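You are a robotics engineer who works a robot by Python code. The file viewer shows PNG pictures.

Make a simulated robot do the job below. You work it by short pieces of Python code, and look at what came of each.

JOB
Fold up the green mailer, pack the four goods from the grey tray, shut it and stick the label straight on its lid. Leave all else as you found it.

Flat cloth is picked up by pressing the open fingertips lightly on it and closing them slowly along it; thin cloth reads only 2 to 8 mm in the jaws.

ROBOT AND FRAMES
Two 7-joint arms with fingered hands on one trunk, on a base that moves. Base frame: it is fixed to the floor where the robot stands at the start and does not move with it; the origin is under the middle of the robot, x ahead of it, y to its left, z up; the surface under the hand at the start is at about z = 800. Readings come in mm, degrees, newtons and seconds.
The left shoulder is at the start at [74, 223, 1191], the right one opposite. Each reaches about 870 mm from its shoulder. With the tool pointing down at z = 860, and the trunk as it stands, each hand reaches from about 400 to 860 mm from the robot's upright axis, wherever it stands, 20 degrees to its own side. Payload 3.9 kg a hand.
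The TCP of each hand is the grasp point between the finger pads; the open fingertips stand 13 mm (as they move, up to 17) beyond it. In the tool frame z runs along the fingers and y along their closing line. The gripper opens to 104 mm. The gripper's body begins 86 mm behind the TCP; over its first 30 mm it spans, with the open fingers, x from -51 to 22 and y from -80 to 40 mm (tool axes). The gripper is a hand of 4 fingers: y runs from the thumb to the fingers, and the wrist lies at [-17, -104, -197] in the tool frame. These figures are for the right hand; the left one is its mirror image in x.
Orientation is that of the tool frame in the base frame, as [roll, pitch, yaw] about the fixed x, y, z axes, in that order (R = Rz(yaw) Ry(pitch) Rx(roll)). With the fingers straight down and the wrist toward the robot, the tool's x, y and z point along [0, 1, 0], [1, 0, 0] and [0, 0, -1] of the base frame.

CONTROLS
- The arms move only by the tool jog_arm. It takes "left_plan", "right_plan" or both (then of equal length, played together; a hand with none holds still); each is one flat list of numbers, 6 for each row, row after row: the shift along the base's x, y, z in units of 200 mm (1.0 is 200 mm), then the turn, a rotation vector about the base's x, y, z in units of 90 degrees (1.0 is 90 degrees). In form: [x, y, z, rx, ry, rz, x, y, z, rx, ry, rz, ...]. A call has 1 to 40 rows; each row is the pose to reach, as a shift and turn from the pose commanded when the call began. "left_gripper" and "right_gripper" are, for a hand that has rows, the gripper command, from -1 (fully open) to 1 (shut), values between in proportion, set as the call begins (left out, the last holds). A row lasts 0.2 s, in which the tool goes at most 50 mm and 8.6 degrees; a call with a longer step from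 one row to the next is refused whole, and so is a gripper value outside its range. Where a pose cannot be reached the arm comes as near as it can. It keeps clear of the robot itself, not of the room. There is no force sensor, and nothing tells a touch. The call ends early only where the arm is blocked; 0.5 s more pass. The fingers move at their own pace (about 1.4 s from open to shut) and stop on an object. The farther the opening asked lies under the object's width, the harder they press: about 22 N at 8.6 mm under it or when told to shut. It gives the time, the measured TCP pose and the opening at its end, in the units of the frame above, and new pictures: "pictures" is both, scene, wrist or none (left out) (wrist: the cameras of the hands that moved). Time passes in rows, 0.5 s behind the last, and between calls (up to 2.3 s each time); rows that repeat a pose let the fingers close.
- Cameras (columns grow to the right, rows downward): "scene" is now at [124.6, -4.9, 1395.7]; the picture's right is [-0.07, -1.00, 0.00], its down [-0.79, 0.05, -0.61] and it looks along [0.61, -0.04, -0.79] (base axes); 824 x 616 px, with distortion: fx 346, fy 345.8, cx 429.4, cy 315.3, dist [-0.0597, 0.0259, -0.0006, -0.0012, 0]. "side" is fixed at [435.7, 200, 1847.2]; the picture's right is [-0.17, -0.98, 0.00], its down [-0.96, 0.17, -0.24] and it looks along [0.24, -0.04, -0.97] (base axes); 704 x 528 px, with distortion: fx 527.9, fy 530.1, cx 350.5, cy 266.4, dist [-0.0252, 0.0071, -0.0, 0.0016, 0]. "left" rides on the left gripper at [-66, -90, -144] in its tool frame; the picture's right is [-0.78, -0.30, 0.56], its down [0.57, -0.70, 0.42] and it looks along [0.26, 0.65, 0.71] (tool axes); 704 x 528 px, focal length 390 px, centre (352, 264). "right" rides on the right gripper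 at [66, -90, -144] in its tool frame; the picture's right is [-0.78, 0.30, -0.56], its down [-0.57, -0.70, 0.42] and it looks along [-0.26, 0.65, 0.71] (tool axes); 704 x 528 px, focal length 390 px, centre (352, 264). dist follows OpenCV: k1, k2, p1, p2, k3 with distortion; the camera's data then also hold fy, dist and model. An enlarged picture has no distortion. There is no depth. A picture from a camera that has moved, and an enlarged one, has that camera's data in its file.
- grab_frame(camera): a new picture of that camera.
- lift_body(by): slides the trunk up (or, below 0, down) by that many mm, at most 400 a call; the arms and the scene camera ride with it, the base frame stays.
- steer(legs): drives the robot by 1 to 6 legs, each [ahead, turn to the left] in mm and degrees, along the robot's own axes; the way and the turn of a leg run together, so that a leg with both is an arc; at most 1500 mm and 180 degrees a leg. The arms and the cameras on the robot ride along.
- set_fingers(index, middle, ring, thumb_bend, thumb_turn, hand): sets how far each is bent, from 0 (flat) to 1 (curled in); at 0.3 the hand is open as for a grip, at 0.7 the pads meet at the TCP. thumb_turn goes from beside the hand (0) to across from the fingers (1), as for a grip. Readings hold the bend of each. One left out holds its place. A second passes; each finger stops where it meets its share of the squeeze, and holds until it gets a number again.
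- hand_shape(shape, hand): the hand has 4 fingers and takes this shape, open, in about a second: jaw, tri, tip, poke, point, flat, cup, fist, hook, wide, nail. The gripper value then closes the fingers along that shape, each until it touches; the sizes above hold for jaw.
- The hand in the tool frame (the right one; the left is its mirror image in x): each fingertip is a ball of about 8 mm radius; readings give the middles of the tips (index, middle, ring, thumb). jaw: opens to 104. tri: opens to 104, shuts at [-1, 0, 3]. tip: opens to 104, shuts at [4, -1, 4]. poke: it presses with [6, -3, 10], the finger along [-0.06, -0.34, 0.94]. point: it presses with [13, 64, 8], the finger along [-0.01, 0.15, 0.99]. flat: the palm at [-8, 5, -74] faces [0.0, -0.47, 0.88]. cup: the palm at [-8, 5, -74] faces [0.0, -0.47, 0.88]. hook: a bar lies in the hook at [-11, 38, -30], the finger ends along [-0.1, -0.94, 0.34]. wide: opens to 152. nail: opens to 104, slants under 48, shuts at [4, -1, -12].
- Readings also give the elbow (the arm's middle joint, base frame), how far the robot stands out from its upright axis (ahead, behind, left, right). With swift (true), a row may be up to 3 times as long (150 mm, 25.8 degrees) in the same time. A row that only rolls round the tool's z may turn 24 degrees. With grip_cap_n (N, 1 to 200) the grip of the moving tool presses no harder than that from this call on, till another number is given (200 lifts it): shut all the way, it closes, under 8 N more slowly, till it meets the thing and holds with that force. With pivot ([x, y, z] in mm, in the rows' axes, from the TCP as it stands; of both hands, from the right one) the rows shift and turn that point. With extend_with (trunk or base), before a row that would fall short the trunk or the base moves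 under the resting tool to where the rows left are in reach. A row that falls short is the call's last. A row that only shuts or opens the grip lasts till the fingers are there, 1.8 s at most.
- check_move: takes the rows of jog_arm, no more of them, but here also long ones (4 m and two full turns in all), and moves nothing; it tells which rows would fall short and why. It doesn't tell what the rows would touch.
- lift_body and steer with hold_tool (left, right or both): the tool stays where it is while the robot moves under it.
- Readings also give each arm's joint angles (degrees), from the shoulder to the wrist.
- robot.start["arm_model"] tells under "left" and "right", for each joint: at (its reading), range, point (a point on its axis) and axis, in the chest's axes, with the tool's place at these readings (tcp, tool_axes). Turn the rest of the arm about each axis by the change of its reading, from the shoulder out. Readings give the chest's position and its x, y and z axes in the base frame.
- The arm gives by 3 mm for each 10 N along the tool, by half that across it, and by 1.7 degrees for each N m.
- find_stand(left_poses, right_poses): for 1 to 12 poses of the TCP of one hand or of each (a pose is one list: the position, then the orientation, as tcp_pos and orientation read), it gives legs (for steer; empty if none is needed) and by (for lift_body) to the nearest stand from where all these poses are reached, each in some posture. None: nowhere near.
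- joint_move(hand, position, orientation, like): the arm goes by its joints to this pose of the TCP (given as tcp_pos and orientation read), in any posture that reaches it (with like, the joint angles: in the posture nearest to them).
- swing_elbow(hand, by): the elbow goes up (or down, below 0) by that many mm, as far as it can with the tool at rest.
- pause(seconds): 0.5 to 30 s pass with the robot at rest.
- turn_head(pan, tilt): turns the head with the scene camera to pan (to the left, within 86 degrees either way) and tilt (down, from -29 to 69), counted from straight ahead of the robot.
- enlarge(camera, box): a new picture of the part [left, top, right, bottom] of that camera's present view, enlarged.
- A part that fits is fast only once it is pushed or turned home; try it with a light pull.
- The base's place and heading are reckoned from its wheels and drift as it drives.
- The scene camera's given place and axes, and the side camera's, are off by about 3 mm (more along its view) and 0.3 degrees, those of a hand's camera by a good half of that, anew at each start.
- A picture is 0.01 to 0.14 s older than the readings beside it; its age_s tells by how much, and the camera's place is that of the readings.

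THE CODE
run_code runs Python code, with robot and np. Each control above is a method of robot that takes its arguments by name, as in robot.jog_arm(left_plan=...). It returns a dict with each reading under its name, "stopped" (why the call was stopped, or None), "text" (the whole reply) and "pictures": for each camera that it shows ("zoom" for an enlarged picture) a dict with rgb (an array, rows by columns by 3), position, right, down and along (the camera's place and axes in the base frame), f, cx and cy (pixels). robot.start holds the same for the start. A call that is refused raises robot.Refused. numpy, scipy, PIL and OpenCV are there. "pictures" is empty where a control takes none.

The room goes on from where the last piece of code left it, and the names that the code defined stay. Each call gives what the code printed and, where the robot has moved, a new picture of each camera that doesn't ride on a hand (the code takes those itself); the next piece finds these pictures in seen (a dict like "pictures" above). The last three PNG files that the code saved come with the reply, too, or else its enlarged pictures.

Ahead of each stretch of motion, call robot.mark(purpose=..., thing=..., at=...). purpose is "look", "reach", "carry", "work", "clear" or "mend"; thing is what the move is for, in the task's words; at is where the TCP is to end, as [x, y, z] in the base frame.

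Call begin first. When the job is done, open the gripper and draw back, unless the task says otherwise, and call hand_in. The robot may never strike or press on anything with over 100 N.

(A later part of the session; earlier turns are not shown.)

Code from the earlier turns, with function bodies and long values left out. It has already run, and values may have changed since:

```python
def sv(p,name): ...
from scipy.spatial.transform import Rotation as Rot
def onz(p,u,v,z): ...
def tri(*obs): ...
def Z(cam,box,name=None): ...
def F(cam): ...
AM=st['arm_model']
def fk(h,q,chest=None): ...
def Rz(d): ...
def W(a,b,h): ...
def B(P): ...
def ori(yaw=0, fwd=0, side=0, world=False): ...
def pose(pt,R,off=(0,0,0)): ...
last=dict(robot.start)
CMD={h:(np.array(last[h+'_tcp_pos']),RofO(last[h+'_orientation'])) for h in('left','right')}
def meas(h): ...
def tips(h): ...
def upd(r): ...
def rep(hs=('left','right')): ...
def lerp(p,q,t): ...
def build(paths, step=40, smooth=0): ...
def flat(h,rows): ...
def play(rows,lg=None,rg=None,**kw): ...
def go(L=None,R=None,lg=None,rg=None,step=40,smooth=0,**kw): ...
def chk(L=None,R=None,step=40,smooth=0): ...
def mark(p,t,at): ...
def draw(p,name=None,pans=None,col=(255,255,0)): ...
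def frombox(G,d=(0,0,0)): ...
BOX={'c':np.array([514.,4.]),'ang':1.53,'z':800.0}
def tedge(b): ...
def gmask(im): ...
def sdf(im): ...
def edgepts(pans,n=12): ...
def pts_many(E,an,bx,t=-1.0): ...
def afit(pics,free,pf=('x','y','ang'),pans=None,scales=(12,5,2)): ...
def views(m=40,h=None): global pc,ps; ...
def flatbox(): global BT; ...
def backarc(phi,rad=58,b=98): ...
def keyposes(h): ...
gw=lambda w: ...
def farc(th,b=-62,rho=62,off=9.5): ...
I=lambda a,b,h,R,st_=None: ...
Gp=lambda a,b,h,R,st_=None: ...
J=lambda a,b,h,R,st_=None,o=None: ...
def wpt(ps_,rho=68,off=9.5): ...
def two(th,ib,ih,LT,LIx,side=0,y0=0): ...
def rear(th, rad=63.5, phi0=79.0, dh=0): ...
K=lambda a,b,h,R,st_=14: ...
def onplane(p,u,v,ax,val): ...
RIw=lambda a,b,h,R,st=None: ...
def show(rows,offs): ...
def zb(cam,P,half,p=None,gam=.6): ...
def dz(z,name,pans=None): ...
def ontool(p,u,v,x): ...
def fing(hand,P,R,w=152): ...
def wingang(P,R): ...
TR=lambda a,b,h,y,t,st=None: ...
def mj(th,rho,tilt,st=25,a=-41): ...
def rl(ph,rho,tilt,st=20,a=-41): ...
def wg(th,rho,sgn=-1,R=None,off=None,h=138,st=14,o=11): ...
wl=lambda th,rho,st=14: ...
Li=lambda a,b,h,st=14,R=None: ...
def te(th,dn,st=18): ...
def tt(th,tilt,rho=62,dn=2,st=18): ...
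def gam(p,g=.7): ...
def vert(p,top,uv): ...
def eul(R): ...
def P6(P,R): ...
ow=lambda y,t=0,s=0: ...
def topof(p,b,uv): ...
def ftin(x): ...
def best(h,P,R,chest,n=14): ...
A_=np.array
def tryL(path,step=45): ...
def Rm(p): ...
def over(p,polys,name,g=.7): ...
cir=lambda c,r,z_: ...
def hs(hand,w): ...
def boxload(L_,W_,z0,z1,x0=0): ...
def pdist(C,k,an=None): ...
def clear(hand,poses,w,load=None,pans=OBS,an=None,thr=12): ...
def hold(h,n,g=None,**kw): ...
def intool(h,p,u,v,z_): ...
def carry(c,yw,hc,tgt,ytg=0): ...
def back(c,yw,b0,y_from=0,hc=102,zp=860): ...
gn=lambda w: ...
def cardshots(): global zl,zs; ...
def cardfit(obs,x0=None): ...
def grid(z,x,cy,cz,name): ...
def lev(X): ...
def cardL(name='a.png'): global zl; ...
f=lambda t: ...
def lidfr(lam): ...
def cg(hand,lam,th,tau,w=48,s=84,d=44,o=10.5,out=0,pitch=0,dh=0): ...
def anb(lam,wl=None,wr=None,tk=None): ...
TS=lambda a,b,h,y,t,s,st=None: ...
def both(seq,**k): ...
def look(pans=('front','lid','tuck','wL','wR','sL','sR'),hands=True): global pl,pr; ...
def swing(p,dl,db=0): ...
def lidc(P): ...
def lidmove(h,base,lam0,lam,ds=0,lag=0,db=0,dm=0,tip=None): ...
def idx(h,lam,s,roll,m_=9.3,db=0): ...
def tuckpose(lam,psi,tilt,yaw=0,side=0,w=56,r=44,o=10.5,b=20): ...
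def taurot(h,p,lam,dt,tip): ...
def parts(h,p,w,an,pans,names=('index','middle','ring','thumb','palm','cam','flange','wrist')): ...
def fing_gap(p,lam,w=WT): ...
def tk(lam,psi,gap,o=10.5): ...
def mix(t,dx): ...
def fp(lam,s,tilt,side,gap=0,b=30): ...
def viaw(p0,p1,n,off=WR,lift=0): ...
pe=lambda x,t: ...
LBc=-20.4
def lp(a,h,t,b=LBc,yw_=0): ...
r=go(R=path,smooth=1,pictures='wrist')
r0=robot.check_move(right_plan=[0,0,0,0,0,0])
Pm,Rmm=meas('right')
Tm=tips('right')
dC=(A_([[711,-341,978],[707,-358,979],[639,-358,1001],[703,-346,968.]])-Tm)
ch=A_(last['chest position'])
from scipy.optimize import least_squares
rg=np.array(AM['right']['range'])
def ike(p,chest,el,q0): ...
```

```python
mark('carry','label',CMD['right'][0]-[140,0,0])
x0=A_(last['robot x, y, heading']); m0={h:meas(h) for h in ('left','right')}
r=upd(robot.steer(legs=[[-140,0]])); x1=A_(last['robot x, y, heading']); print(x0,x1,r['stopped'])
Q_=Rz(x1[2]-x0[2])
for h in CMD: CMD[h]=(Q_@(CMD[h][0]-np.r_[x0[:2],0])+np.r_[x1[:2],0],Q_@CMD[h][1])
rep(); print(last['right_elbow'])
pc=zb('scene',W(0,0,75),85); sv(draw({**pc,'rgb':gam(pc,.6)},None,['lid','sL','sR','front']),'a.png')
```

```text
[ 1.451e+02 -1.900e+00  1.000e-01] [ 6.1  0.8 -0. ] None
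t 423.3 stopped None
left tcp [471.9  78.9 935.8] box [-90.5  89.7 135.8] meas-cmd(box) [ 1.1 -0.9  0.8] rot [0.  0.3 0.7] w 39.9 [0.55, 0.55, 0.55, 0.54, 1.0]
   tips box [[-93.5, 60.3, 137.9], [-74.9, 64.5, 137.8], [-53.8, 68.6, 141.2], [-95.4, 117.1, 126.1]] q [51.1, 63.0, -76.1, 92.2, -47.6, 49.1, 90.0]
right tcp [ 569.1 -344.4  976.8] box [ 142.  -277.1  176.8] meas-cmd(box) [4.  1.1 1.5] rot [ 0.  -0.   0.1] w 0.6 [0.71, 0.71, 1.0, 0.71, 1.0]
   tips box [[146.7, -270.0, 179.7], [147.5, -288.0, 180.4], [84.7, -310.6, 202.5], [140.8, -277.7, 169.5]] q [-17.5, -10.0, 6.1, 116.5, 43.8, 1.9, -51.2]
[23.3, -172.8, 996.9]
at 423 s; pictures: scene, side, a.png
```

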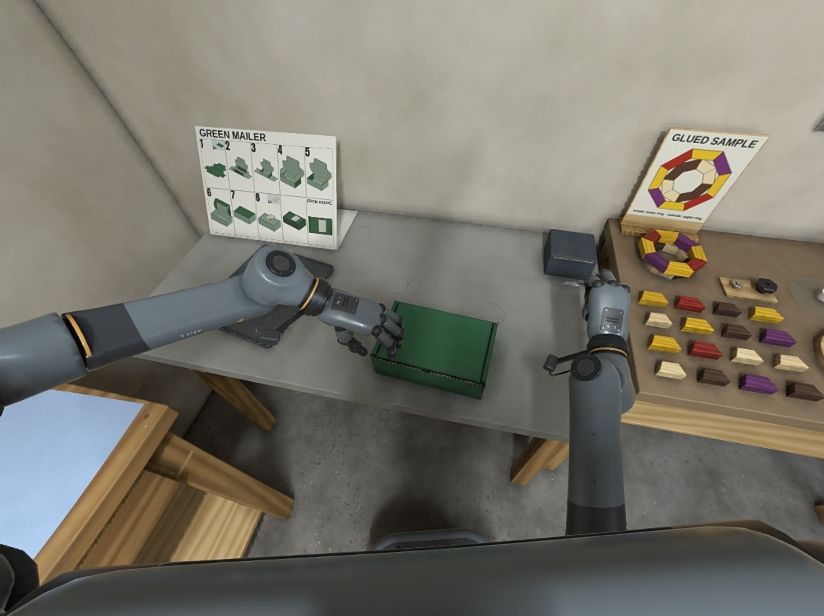

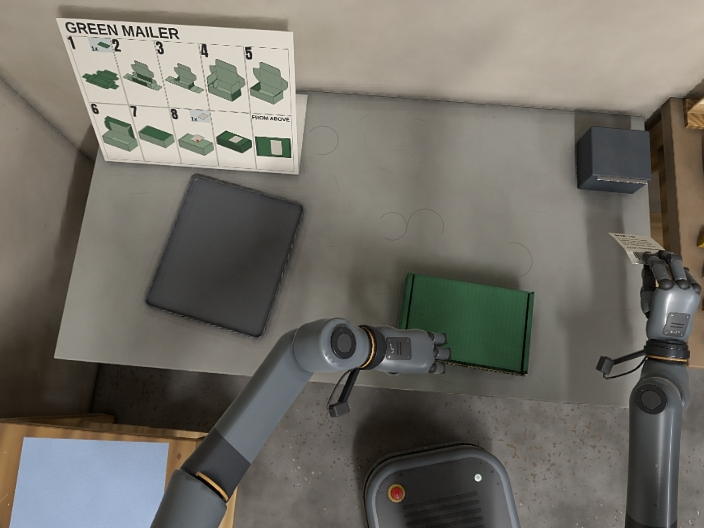

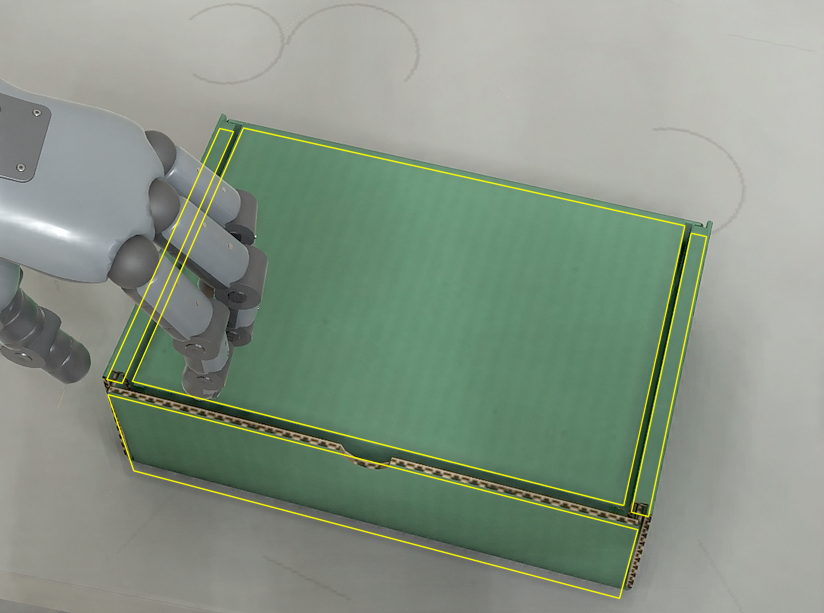

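```python
Y=A_([B(onz(pc,u,v,875))[:2] for u,v in ((131,381),(626,502),(689,222),(240,121))]); print(Y.round(1))
Y0=A_([[-72.5,106.5],[-72.5,-106.5],[75,-106.5],[75,106.5]])
dm=Y.mean(0)-Y0.mean(0); Yc=Y-Y.mean(0); Y0c=Y0-Y0.mean(0); da=np.degrees(np.arctan2((Y0c[:,0]*Yc[:,1]-Y0c[:,1]*Yc[:,0]).sum(),(Y0c*Yc).sum())); print(dm.round(1),round(da,2))
BOX['c']=W(dm[0],dm[1],0)[:2]; BOX['ang']+=da
path=[lp(110,176,65,-200,2)+(30,),lp(50,175,67,-115,1,),lp(0,168,69,-40,.3),lp(-16,158,70)+(20,)]
LST=TR(38,128,130,-80,12)
rowsR=build({'right':path},36,1)['right']; n=len(rowsR); rowsL=[lerp(CMD['left'],LST,min(1,(k+1)/5)) for k in range(n)]
print(n,robot.check_move(left_plan=flat('left',rowsL),right_plan=flat('right',rowsR))['text'][:200])
chk(R=path+[lp(-16,139,70),lp(-37,95,62)],smooth=1); tryL([LST,TR(40,-15,120,-85,5),TR(40,-20,88,-90,0)])
```

```text
[[ -69.6  106.8]
 [ -67.8 -107.3]
 [  78.5 -108.2]
 [  79.5  109.2]]
[3.9 0.1] 0.16
11 right hand would fall short: row 1, 2, 3, 4, 5, 6, 7, 8, 9, 10, 11 (row 1: the arm would meet the robot's body; short by 27.0 mm and 1.0 degrees; another posture of the arm reaches the last pose; with
14 rows: right hand would fall short: row 1, 2, 3, 4, 5, 6, 7, 8, 9, 10, 11, 12, 13, 14 (row 1: the arm would meet the robot's body; short by 27.0 mm and 1.0 degrees; another posture of the arm reaches the last pose; with extend_with the robot looks for a place from which the rows are in reach)
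right fingertips at the last pose, as now bent (base frame): [[497.0, -39.0, 903.0], [492.0, -56.0, 904.0], [424.0, -53.0, 927.0], [489.0, -43.0, 893.0]]
9 every row is in reach
at 423 s; pictures: scene, side
```

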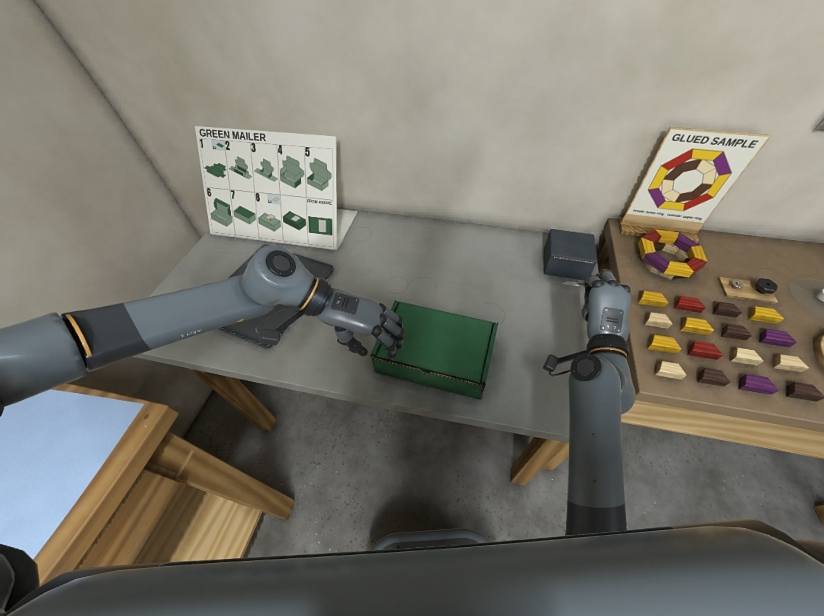

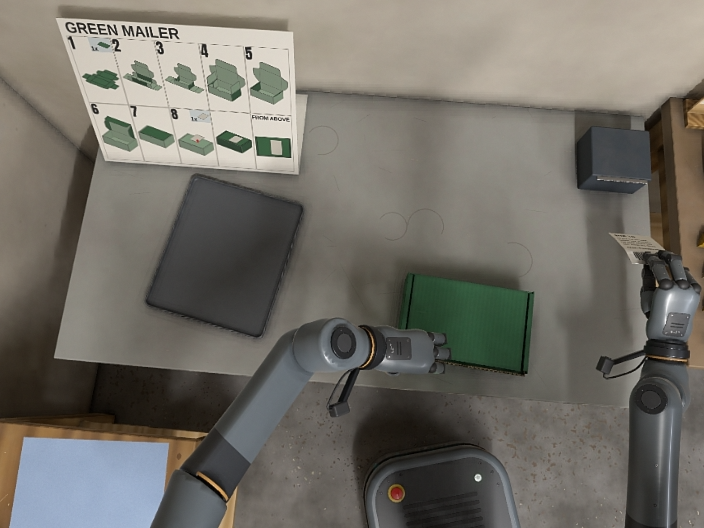

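```python
r=upd(robot.swing_elbow(hand='right',by=30)); print(r['text'][-700:]); rep(('right',)); print(last['right_elbow'])
print(robot.check_move(left_plan=flat('left',rowsL),right_plan=flat('right',rowsR))['text'][:200])
chk(R=path+[lp(-16,139,70),lp(-37,95,62)],smooth=1)
```

```text
1214.2]
right_tcp_pos: [568.8, -344.5, 977.0]
right_orientation: [117.0, 0.1, 73.5]
right_grip_width: 0.7
right_shape: tri
right_bend: [0.71, 0.71, 1.0, 0.69, 1.0]
right_fingertips: [[6.9, 4.9, 3.2], [-11.2, 5.4, 2.7], [-30.5, -3.9, -64.2], [-0.5, -7.1, 2.2]]
right_joint angles: [-17.5, -10.0, 6.1, 116.5, 43.8, 2.0, -51.2]
right_elbow: [23.3, -172.8, 996.9]
right hand out of reach, approached as far as the arm can: row 1
trunk travel left (down, up): [-733.0, 207.0]
robot x, y, heading: [6.2, 0.8, -0.0]
stands out: [580.0, 235.0, 510.0, 382.0]
chest position: [7.4, -0.7, 1278.8]
chest axes: [[1.0, 0.0005, -0.0005], [-0.0005, 1.0, -0.0001], [0.0005, 0.0001, 1.0]]
head pan, tilt: [-3.7, 52.6]
t 423.9 stopped None
right tcp [ 568.8 -344.5  977. ] box [ 137.1 -277.8  177. ] meas-cmd(box) [3.7 0.9 1.7] rot [ 0.  -0.   0.1] w 0.7 [0.71, 0.71, 1.0, 0.69, 1.0]
   tips box [[141.8, -270.7, 179.9], [142.5, -288.8, 180.6], [79.7, -311.1, 202.7], [135.9, -278.4, 169.7]] q [-17.5, -10.0, 6.1, 116.5, 43.8, 2.0, -51.2]
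[23.3, -172.8, 996.9]
right hand would fall short: row 1, 2, 3, 4, 5, 6, 7, 8, 9, 10, 11 (row 1: the arm would meet the robot's body; short by 27.0 mm and 1.0 degrees; another posture of the arm reaches the last pose; with
14 rows: right hand would fall short: row 1, 2, 3, 4, 5, 6, 7, 8, 9, 10, 11, 12, 13, 14 (row 1: the arm would meet the robot's body; short by 27.0 mm and 1.0 degrees; another posture of the arm reaches the last pose; with extend_with the robot looks for a place from which the rows are in reach)
right fingertips at the last pose, as now bent (base frame): [[497.0, -39.0, 903.0], [492.0, -56.0, 904.0], [424.0, -53.0, 927.0], [489.0, -43.0, 893.0]]
at 424 s; pictures: scene, side
```

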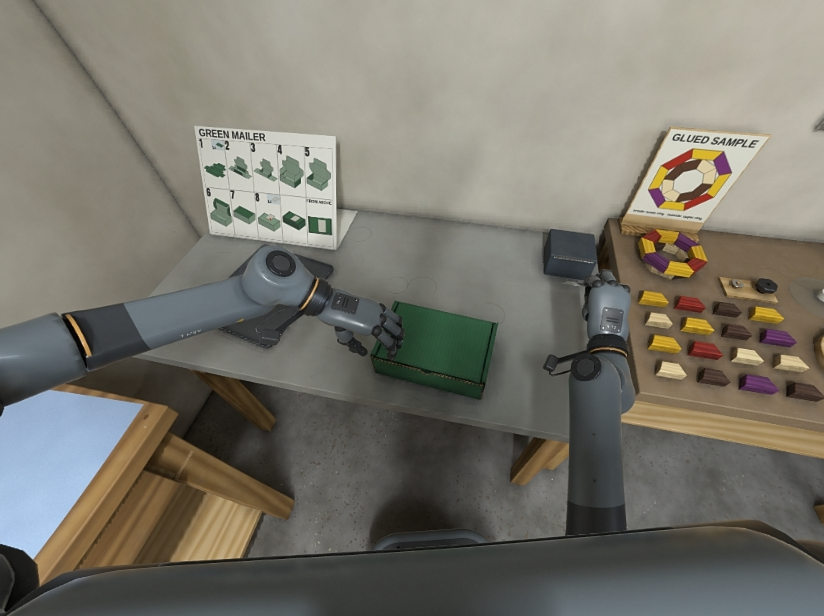

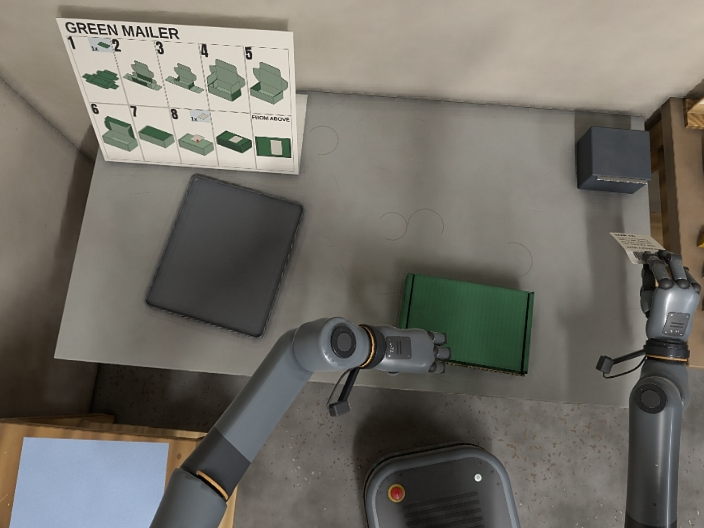

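```python
V={
'a':[lp(150,177,63,-235,12)+(30,),lp(130,177,64,-170,22),lp(70,175,66,-90,18),lp(10,168,69,-36,6),lp(-16,158,70)+(20,)],
'b':[lp(150,177,63,-220,18)+(30,),lp(120,177,64,-140,32),lp(55,175,66,-70,22),lp(5,168,69,-32,7),lp(-16,158,70)+(20,)],
'c':[lp(152,177,63,-245,8)+(30,),lp(135,177,64,-180,12),lp(70,175,66,-95,10),lp(10,168,69,-38,4),lp(-16,158,70)+(20,)],
'd':[lp(160,177,63,-240,3)+(30,),lp(150,177,64,-170,3),lp(90,175,66,-80,2),lp(15,168,69,-32,1),lp(-16,158,70)+(20,)]}
for k,v in V.items():
    rows=build({'right':v+[lp(-16,139,70),lp(-37,95,62)]},36,1)['right']; print(k,len(rows),robot.check_move(right_plan=flat('right',rows))['text'].split('\n')[0][:200])
```

```text
a 15 every row is in reach
b 16 every row is in reach
c 15 every row is in reach
d 16 right hand would fall short: row 1, 2, 3, 4, 5, 6, 7, 8, 9, 10, 11, 12, 13, 14, 15, 16 (row 1: the arm would meet the robot's body; short by 22.0 mm and 0.0 degrees; another posture of the arm reaches
at 424 s; pictures: scene, side
```

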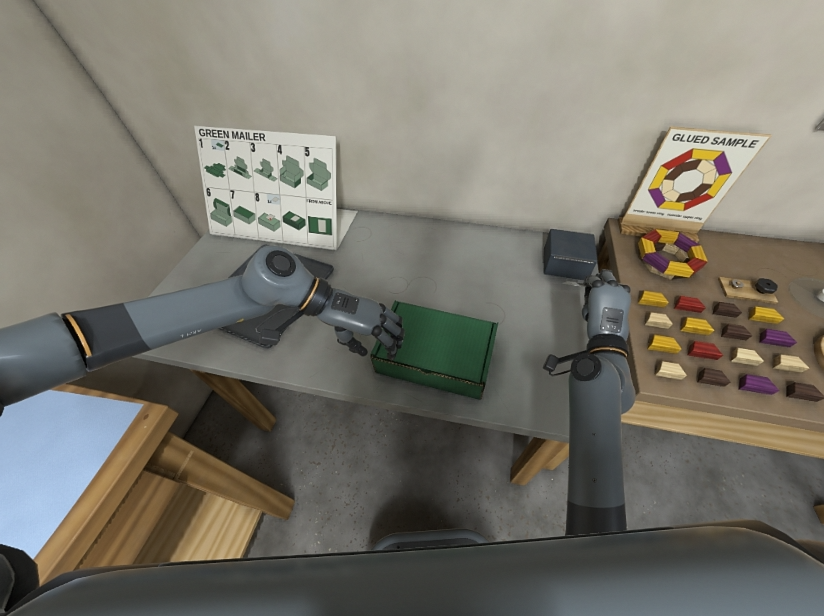

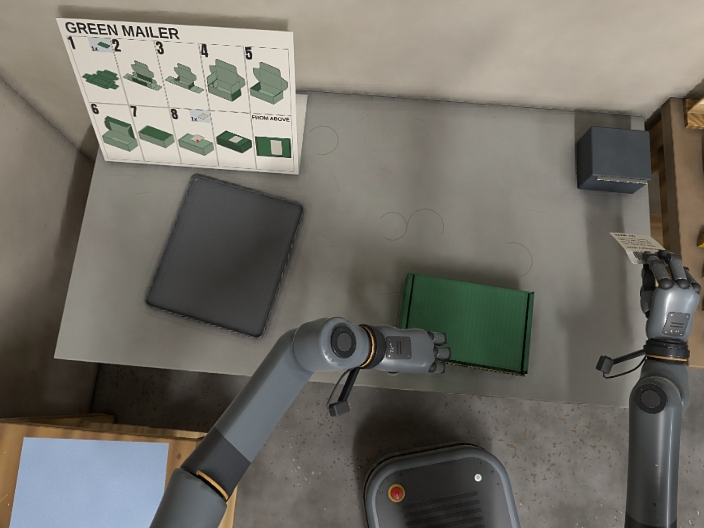

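```python
def short(r):
    s=[l for l in r['text'].split('\n') if 'out of reach' in l or 'short' in l]
    if s: print('SHORT',s)
    return bool(s)
rowsR=build({'right':V['a']},36,1)['right']; n=len(rowsR); rowsL=[lerp(CMD['left'],LST,min(1,(k+1)/6)) for k in range(n)]
mark('carry','label',lp(-37,95,62)[0])
r=play({'left':rowsL,'right':rowsR}); short(r); rep(); print(r['right_fingertips'],r['right_elbow'])
pr=Z('right',[30,220,440,528]); sv(gam(pr,.6),'c.png')
ps=zb('side',W(0,-10,90),85); pc=zb('scene',W(0,-10,90),75); sv(gam(ps,.6),'a.png'); sv(gam(pc,.6),'b.png')
```

```text
t 426.8 stopped None
left tcp [606.4  70.6 931.4] box [ 35.5 126.4 131.4] meas-cmd(box) [-2.5 -1.6  1.4] rot [0.  0.2 0.5] w 39.9 [0.55, 0.55, 0.55, 0.54, 1.0]
   tips box [[32.4, 97.0, 133.5], [51.1, 101.1, 133.5], [72.1, 105.1, 136.8], [30.7, 153.8, 121.7]] q [61.0, 40.3, -77.1, 50.9, -41.0, 65.2, 80.2]
right tcp [509.  -50.4 960.8] box [-16.4 -20.  160.8] meas-cmd(box) [ 2.3 -0.8  0.2] rot [-0.1  0.1  0.1] w 0.5 [0.71, 0.71, 1.0, 0.69, 1.0]
   tips box [[-11.8, -13.2, 163.6], [-12.0, -31.2, 165.0], [-78.0, -50.5, 179.3], [-16.8, -20.5, 153.4]] q [-16.3, -0.5, -45.1, 105.1, 61.6, 57.9, -83.9]
[[6.8, 4.2, 3.4], [-11.2, 5.4, 2.7], [-30.5, -3.9, -64.2], [-0.5, -7.1, 2.2]] [16.9, -200.7, 996.3]
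at 427 s; pictures: scene, side, c.png, a.png, b.png
```

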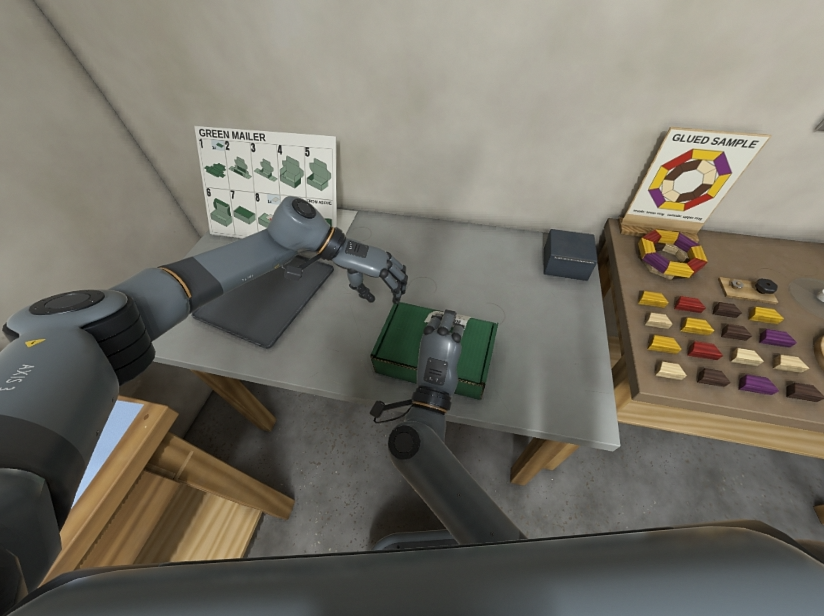

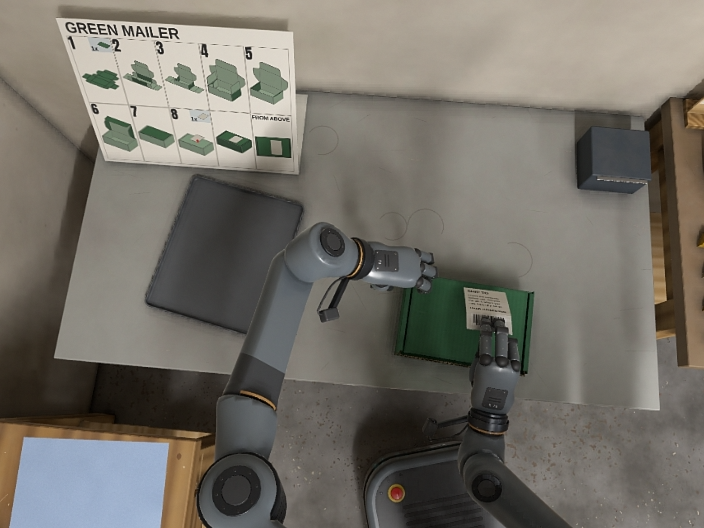

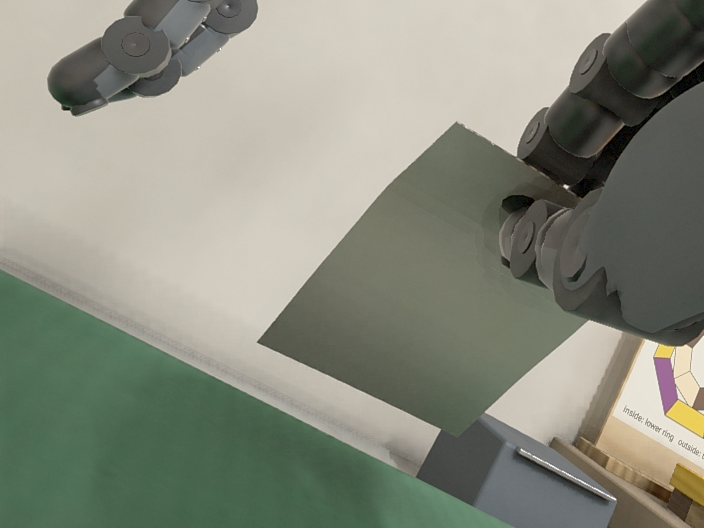

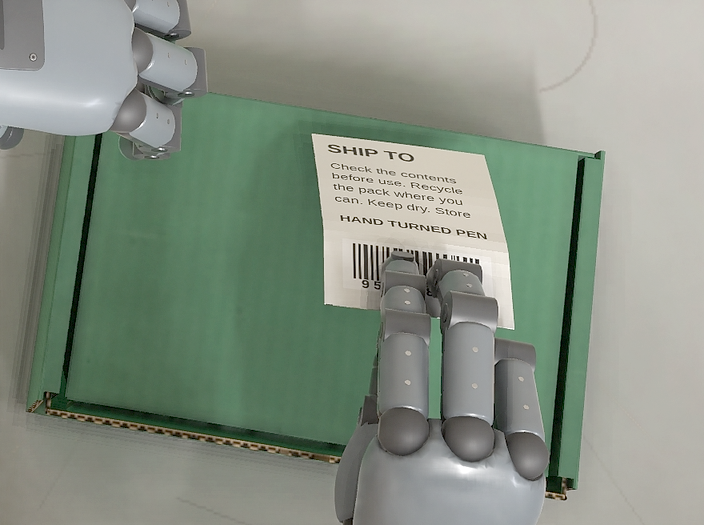

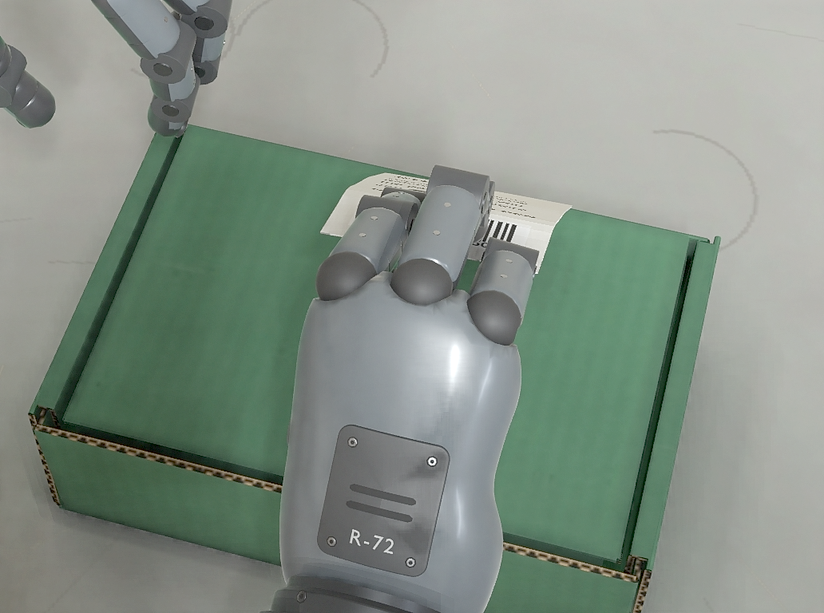

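```python
Ys=A_([B(onz(ps,u,v,875))[:2] for u,v in ((66,402),(585,160),(210,93),(555,440))]); print('side lid',Ys.round(1))
Yc=A_([B(onz(pc,u,v,875))[:2] for u,v in ((62,423),(622,561),(693,239),(184,126))]); print('scene lid',Yc.round(1))
dS=A_([((-72.5-Ys[0,0])+(75-Ys[1,0])+(75-Ys[2,0]))/3,((106.5-Ys[0,1])+(-106.5-Ys[1,1]))/2,0]); print('side shift',dS.round(1))
ps2={**ps,'position':A_(ps['position'])+Rz(BOX['ang'])@dS}
for k,v in {'TL':((ps2,312,134),(pr,258,342)),'TR':((ps2,484,155),(pr,458,436),(pc,572,206)),'BL':((ps2,325,305),(pr,457,123),(pc,320,233)),'BR':((ps2,514,329),(pc,538,274))}.items():
    X=tri(*v); print(k,B(X[0]).round(1),X[1])
print('lid back edge in hand cam',[B(onz(pr,u,v,875)).round(1) for u,v in ((0,270),(250,395),(500,522))])
```

```text
side lid [[ -79.1  105.8]
 [  66.7 -112. ]
 [  70.3   59.9]
 [ -60.8 -109. ]]
scene lid [[ -76.1  105.7]
 [ -75.2 -107.7]
 [  72.7 -108.5]
 [  73.5  108.5]]
side shift [6.5 3.1 0. ]
TL [61.2 16.4 91.6] [1.5, 1.5]
TR [ 62.1 -59.9  94.3] [2.1, 2.1, 0.8]
BL [-26.7  17.  164.9] [1.6, 1.4, 0.7]
BR [-22.7 -58.9 162.7] [0.1, 0.1]
lid back edge in hand cam [array([74.7, 89.2, 75. ]), array([74.9,  5.6, 75. ]), array([ 72.4, -97.5,  75. ])]
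at 427 s; pictures: none, as the robot has not moved
```

```python
from scipy import ndimage as ndi
def edgefit(p,p0,p1,z_,half=7,n=25,ch=None):
    g=p['rgb'].astype(float); g=g.mean(2) if ch is None else ch(g); g=ndi.gaussian_filter(g,.8)
    p0,p1=A_(p0,float),A_(p1,float); d=(p1-p0)/np.linalg.norm(p1-p0); nn=A_([-d[1],d[0]]); ts=np.arange(-half,half+.01,.25); out=[]
    for t in np.linspace(0,1,n):
        c=p0+(p1-p0)*t; v=ndi.map_coordinates(g,[c[1]+nn[1]*ts,c[0]+nn[0]*ts],order=1); gr=np.abs(np.gradient(v)); k=gr.argmax(); w=gr[max(0,k-4):k+5]; o=(w*ts[max(0,k-4):k+5]).sum()/w.sum()
        out.append(B(onz(p,*(c+nn*o),z_(t) if callable(z_) else z_))[:2])
    out=A_(out); m=out.mean(0); u_,s_,vt=np.linalg.svd(out-m); dv=vt[0]; ang=(np.degrees(np.arctan2(dv[1],dv[0]))+45)%90-45
    return m.round(1),round(float(ang),2),round(float(s_[1]/np.sqrt(n)),2)
red=lambda g:g[...,0]
print('side lid back',edgefit(ps,(225,95),(570,152),875,ch=red))
print('side lid left',edgefit(ps,(100,160),(69,385),875,half=3,ch=lambda g:g[...,1]))
print('side lid front',edgefit(ps,(80,404),(320,444),875,half=4,ch=lambda g:g[...,1]))
print('side wall right outer',edgefit(ps,(603,175),(580,470),876,ch=red))
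print('side label far',edgefit(ps,(320,135),(478,154),893,ch=red))
print('side label nearL',edgefit(ps,(328,305),(375,311),964,ch=red,half=4))
print('side label left',edgefit(ps,(313,140),(324,225),lambda t:896+t*42,ch=red,half=4))
print('side label right',edgefit(ps,(486,160),(506,243),lambda t:896+t*42,ch=red,half=4))
print('side corners at equal height',[B(onz(ps,u,v,z_)).round(1) for u,v,z_ in ((312,134,893),(484,155,893),(325,305,964),(514,329,964))])
print('hand lid back',edgefit(pr,(10,275),(400,470),875,ch=red),'hand label far',edgefit(pr,(265,345),(450,432),893,ch=lambda g:g.mean(2)))
```

```text
side lid back (array([ 70.9, -26.2]), -0.13, 0.11)
side lid left (array([-20.5, 106.4]), -0.23, 0.05)
side lid front (array([-77.7,  46.1]), -0.13, 0.07)
side wall right outer (array([  -6.4, -119.9]), -0.11, 0.04)
side label far (array([ 56.4, -23.8]), 1.91, 0.1)
side label nearL (array([-31.2,   4.3]), 2.77, 0.14)
side label left (array([27.9, 14.6]), 0.85, 0.13)
side label right (array([ 32.1, -62.4]), 1.04, 0.16)
side corners at equal height [array([54.5, 15. , 93. ]), array([ 57.3, -61.7,  93. ]), array([-32.2,  15. , 164. ]), array([-29.5, -61.6, 164. ])]
hand lid back (array([75.6, 19.9]), -0.42, 0.22) hand label far (array([ 62.1, -22.7]), 13.92, 0.93)
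at 427 s; pictures: none, as the robot has not moved
```

```python
import inspect
print(BOX)
print(CMD)
p=F('right'); sv(p['rgb'] if isinstance(p,dict) else p,'r.png')
```

```text
{'c': array([531.1202952 , -36.97125095]), 'ang': np.float64(-19.279594193635955), 'z': 800.0, 'pitch': 0, 'roll': 0}
{'left': (array([609.25201667,  71.30355729, 930.        ]), array([[ 9.86913209e-01, -1.57728593e-01, -3.35262474e-02],
       [-1.61252344e-01, -9.65346787e-01, -2.05190794e-01],
       [ 2.18950844e-17,  2.07911691e-01, -9.78147601e-01]])), 'right': (array([507.05795741, -48.89509655, 960.60660943]), array([[ 3.30178238e-01,  3.22839176e-01,  8.86993347e-01],
       [ 9.43918604e-01, -1.12927608e-01, -3.10266054e-01],
       [-7.02926195e-18,  9.39692621e-01, -3.42020143e-01]]))}
at 427 s; pictures: r.png
```

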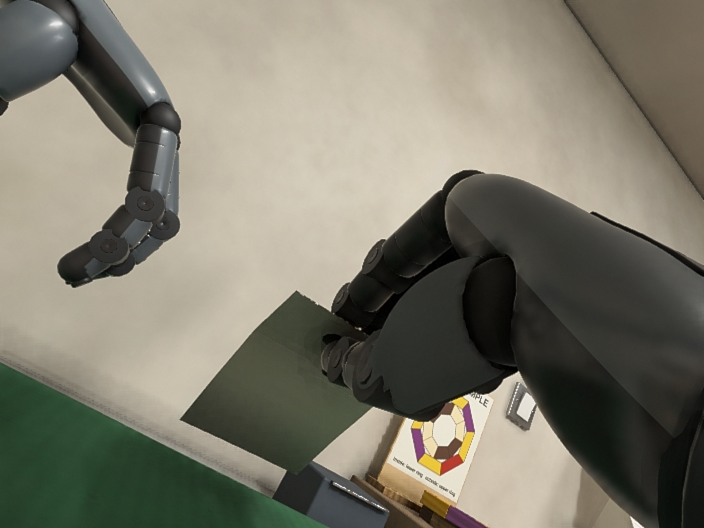

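```python
ps=zb('side',W(0,-10,80),70); sv(ps['raw'],'s.png')
pc=zb('scene',W(0,-10,100),110); sv(pc['raw'],'c.png')
pl=F('left'); sv(pl['rgb'],'l.png')
rep()
print(LBc)
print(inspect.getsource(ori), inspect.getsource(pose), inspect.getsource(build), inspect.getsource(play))
```

```text
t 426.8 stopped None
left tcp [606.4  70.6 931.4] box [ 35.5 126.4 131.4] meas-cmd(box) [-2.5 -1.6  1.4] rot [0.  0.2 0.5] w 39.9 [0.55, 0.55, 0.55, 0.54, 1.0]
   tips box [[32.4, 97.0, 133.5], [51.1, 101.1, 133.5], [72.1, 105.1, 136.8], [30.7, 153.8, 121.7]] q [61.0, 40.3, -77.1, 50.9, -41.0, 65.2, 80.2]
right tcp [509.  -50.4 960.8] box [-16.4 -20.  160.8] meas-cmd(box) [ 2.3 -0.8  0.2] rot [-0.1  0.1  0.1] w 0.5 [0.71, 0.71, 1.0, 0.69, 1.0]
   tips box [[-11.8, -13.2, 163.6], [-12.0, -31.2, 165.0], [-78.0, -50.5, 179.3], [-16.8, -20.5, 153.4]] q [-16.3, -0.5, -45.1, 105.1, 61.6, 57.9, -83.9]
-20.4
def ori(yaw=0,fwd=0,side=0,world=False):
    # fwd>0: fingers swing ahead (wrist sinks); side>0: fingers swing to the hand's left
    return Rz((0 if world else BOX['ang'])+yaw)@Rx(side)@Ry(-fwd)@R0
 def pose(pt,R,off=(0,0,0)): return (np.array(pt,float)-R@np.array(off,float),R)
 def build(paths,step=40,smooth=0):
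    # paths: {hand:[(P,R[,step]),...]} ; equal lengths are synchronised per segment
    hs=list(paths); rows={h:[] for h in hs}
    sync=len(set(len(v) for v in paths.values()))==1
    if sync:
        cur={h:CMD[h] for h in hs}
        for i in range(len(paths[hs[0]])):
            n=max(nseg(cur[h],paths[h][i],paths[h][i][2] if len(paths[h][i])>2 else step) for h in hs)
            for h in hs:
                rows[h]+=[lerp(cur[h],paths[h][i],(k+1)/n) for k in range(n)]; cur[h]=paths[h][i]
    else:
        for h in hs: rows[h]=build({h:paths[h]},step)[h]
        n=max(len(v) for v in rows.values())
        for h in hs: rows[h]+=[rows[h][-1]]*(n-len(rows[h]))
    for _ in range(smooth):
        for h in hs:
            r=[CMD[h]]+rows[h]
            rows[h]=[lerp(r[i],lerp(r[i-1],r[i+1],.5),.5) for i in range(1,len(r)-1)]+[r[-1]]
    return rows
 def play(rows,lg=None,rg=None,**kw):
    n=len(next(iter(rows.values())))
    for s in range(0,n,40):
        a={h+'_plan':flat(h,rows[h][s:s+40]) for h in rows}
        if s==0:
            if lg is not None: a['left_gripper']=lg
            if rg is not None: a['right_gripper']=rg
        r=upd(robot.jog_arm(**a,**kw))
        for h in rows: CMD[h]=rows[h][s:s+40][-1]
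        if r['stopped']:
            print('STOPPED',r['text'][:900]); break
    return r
at 427 s; pictures: s.png, c.png, l.png
```

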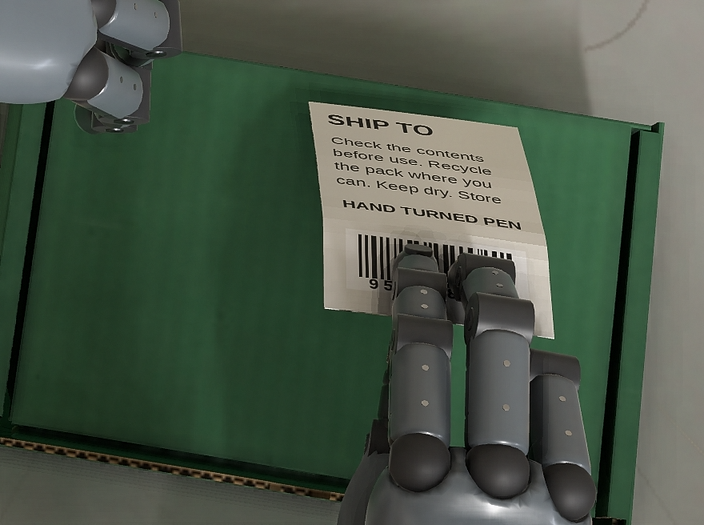

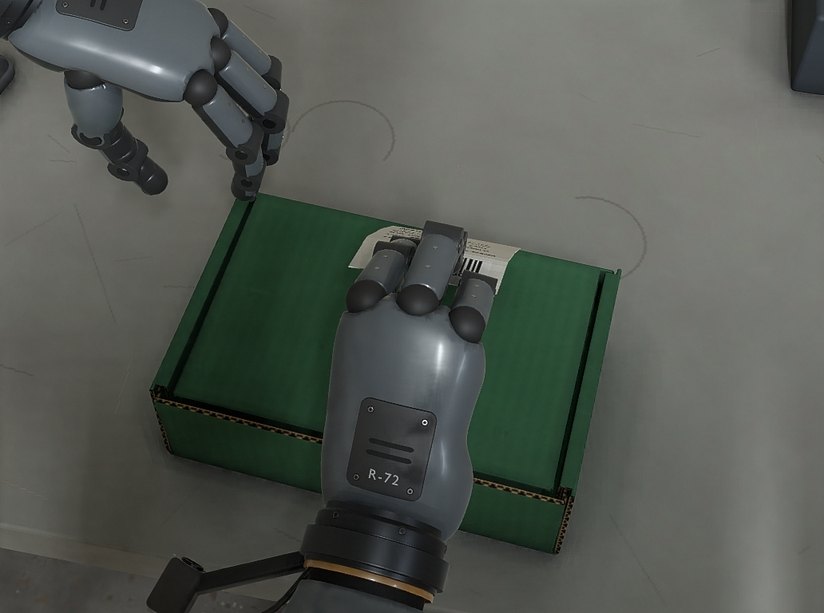

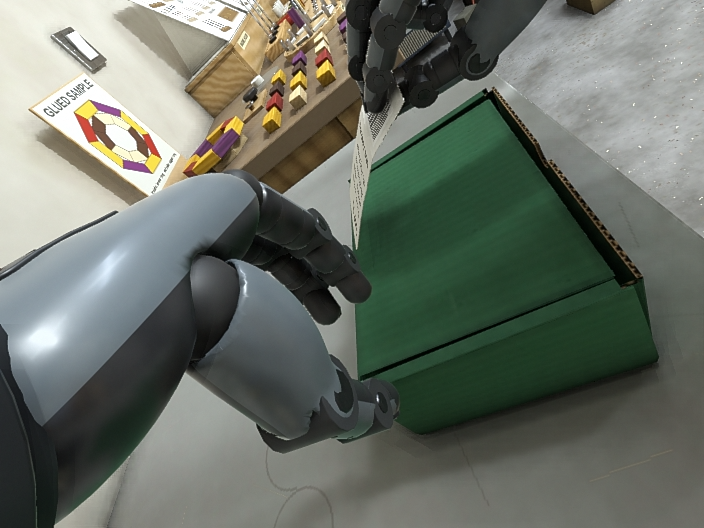

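```python
T=lp(-21,146,70,-17.5,-1.3)
chk(R=[T,lp(-37,95,62,-17.5,-1.3)],step=12)
mark('carry','label',T[0])
r=go(R=[T],step=8); short(r); rep(('right',))
ps=zb('side',W(0,-10,80),70); sv(ps['raw'],'s.png')
pr=F('right'); sv(pr['rgb'],'r.png')
pl=F('left'); sv(pl['rgb'],'l.png')
```

```text
7 rows: every row is in reach
right fingertips at the last pose, as now bent (base frame): [[498.0, -36.0, 902.0], [492.0, -53.0, 904.0], [425.0, -49.0, 927.0], [490.0, -41.0, 893.0]]
t 427.7 stopped None
right tcp [506.2 -45.8 951.3] box [-20.6 -16.6 151.3] meas-cmd(box) [ 3.1 -0.3  2.7] rot [-0.1 -0.2  0.3] w 0.5 [0.71, 0.71, 1.0, 0.69, 1.0]
   tips box [[-15.9, -9.8, 154.1], [-16.4, -27.8, 155.5], [-82.9, -46.0, 169.4], [-21.0, -17.1, 143.9]] q [-13.2, 1.3, -47.3, 102.1, 63.9, 63.5, -83.8]
at 428 s; pictures: scene, side, s.png, r.png, l.png
```

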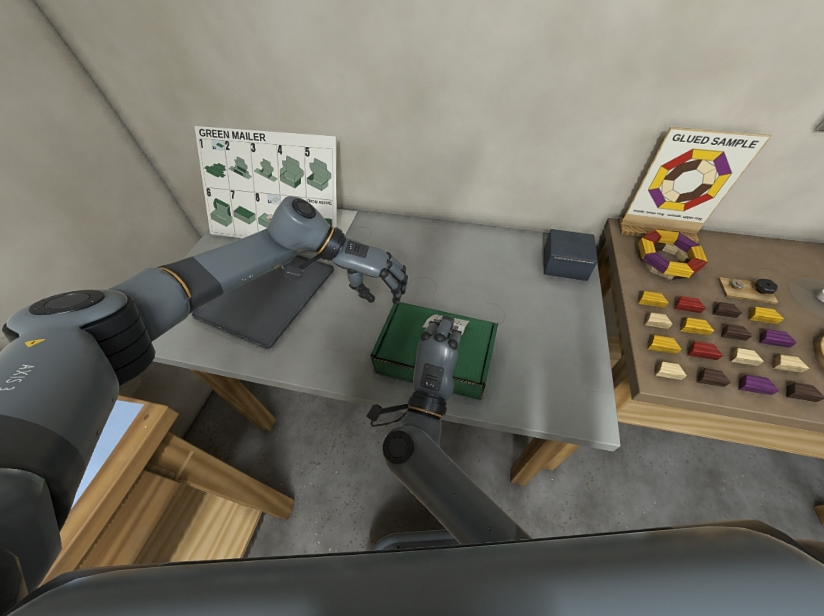

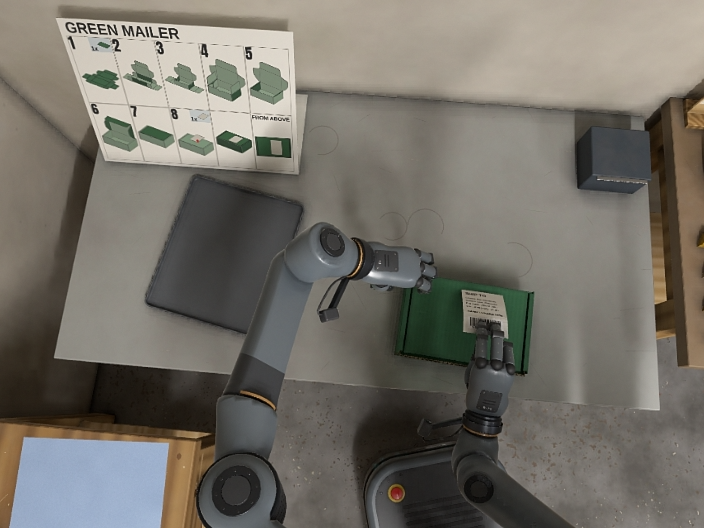

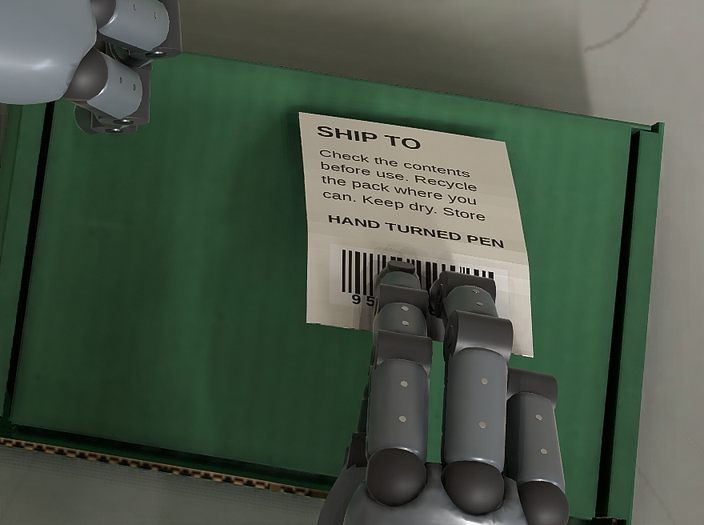

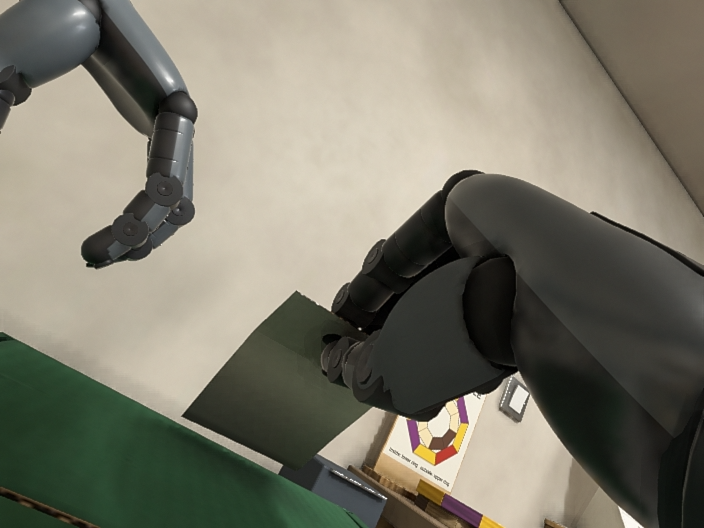

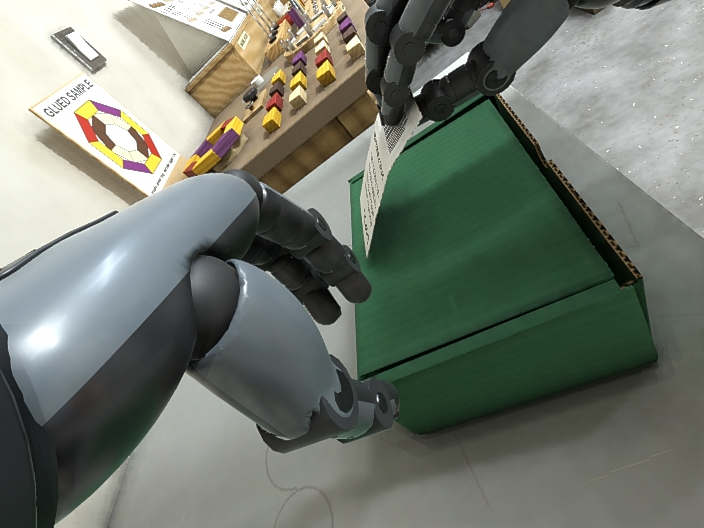

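```python
zc=Z('side',[205,105,305,180]); sv(zc['rgb'],'card.png')
ps=zb('side',W(0,-10,80),70); pr=F('right'); pl=F('left')
for h in (78,82,86):
    print(h,'far',edgefit(ps,(305,113),(498,140),800+h,half=5), 'corners',B(onz(ps,299,112,800+h)).round(1),B(onz(ps,505,141,800+h)).round(1))
print('lid back',edgefit(ps,(200,56),(620,120),875,half=6))
try:
    print(B(tri([(ps,299,112),(pr,183,416)])))
except Exception as e: print(e)
```

```text
78 far (array([ 54.5, -22.9]), 0.73, 0.1) corners [53.7 15.5 78. ] [ 55.1 -61.6  78. ]
82 far (array([ 53.6, -22. ]), 0.73, 0.1) corners [52.7 16.2 82. ] [ 54.1 -60.6  82. ]
86 far (array([ 52.7, -21.1]), 0.73, 0.1) corners [51.8 17.  86. ] [ 53.2 -59.5  86. ]
lid back (array([ 70.1, -25.1]), 0.18, 0.35)
not enough values to unpack (expected 3, got 2)
at 428 s; pictures: card.png
```

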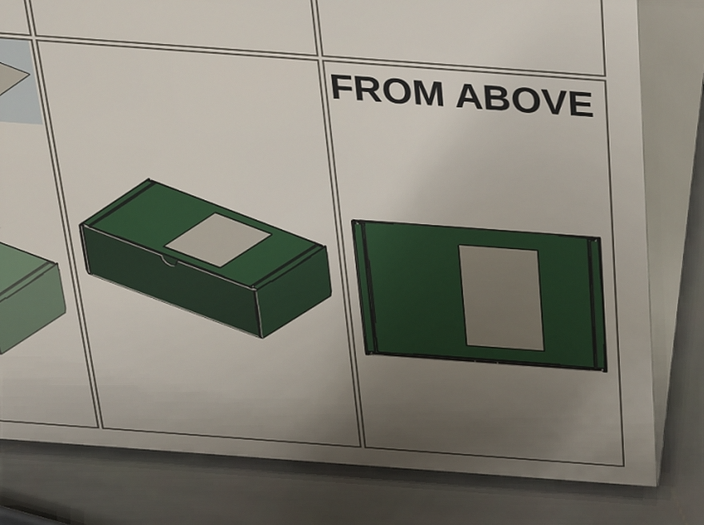

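```python
X,e=tri((ps,299,112),(pr,183,416)); print(B(X).round(1),e)
X,e=tri((ps,299,112),(pl,368,258)); print(B(X).round(1),e)
X,e=tri((pr,183,416),(pl,368,258)); print(B(X).round(1),e)
X,e=tri((ps,505,141),(pr,296,473)); print(B(X).round(1),e)
# lid's back-left corner in both
zr=Z('right',[140,370,340,520]); sv(gam(zr,.6) if not isinstance(gam(zr,.6),dict) else gam(zr,.6)['rgb'],'zr.png')
zl=Z('left',[310,170,430,290]); sv(zl['rgb'],'zl.png')
print('hand cam lid back', B(onz(pr,100,388,875)).round(1), B(onz(pr,330,510,875)).round(1))
```

```text
[52.2 15.9 83.9] [0.7, 0.7]
[53.1 17.2 85.1] [1.2, 1.2]
[55.5 14.8 83.4] [0.2, 0.2]
[ 53.6 -59.6  84.9] [0.2, 0.2]
hand cam lid back [71.3 57.8 75. ] [ 58.2 -93.4  75. ]
at 428 s; pictures: zr.png, zl.png
```

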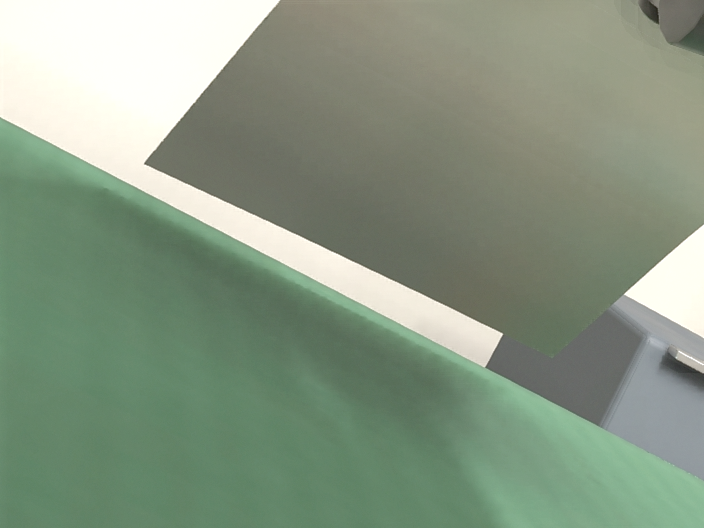

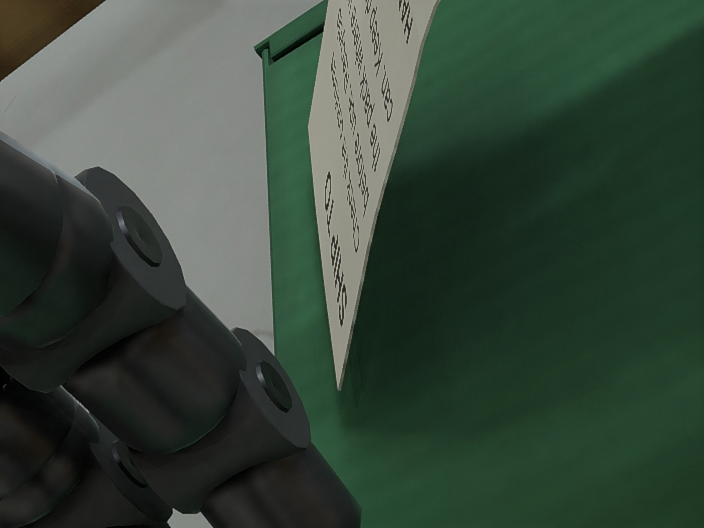

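```python
Xn,e=tri((ps,307,322),(pr,297,292)); print('near-left',B(Xn).round(1),e)
Xf,e=tri((ps,299,112),(pr,183,416)); print('far-left',B(Xf).round(1),e, 'chord',np.linalg.norm(Xn-Xf))
Xm,e=tri((ps,306,247),(pr,252,332)); print('kink1',B(Xm).round(1),e)
Pm,Rmm=meas('right'); loc=Rmm.T@(Xn-Pm); locm=Rmm.T@(Xm-Pm); print(loc,locm)
for a_,h_,t_ in ((-21,146,70),(-21.5,137,70),(-30,124,68),(-37,110,65),(-41,95,62)):
    P_,R_=lp(a_,h_,t_,-16,-1.8); off=Pm-CMD['right'][0]
    n_=B(P_+off+R_@loc); m_=B(P_+off+R_@locm); f_=np.array([B(Xf)[0],B(Xf)[1],75])
    print(a_,h_,t_,n_.round(1),m_.round(1),'chord near-far',np.linalg.norm(n_-f_).round(1),'kink-far',np.linalg.norm(m_-f_).round(1))
print('now kink-far',np.linalg.norm(Xm-Xf))
```

```text
near-left [-35.6  18.1 152.6] [0.0, 0.0]
far-left [52.2 15.9 83.9] [0.7, 0.7] chord 111.47784533260413
kink1 [ -6.6  18.5 133.6] [0.7, 0.7]
[ 34.42168658  -4.06515492 -15.1291774 ] [ 35.3338388  -12.12399308  18.57709955]
-21 146 70 [-35.1  19.9 152.7] [ -6.2  19.9 133.6] chord near-far 116.9 kink-far 82.8
-21.5 137 70 [-35.6  19.9 143.7] [ -6.7  19.9 124.6] chord near-far 111.5 kink-far 77.0
-30 124 68 [-44.   19.9 131.3] [-15.7  19.9 111.2] chord near-far 111.5 kink-far 77.0
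-37 110 65 [-50.7  19.8 118.2] [-23.5  19.9  96.7] chord near-far 111.6 kink-far 78.9
-41 95 62 [-54.4  19.8 104.2] [-28.4  19.9  81.2] chord near-far 110.5 kink-far 80.9
now kink-far 77.01207697497846
at 428 s; pictures: none, as the robot has not moved
```

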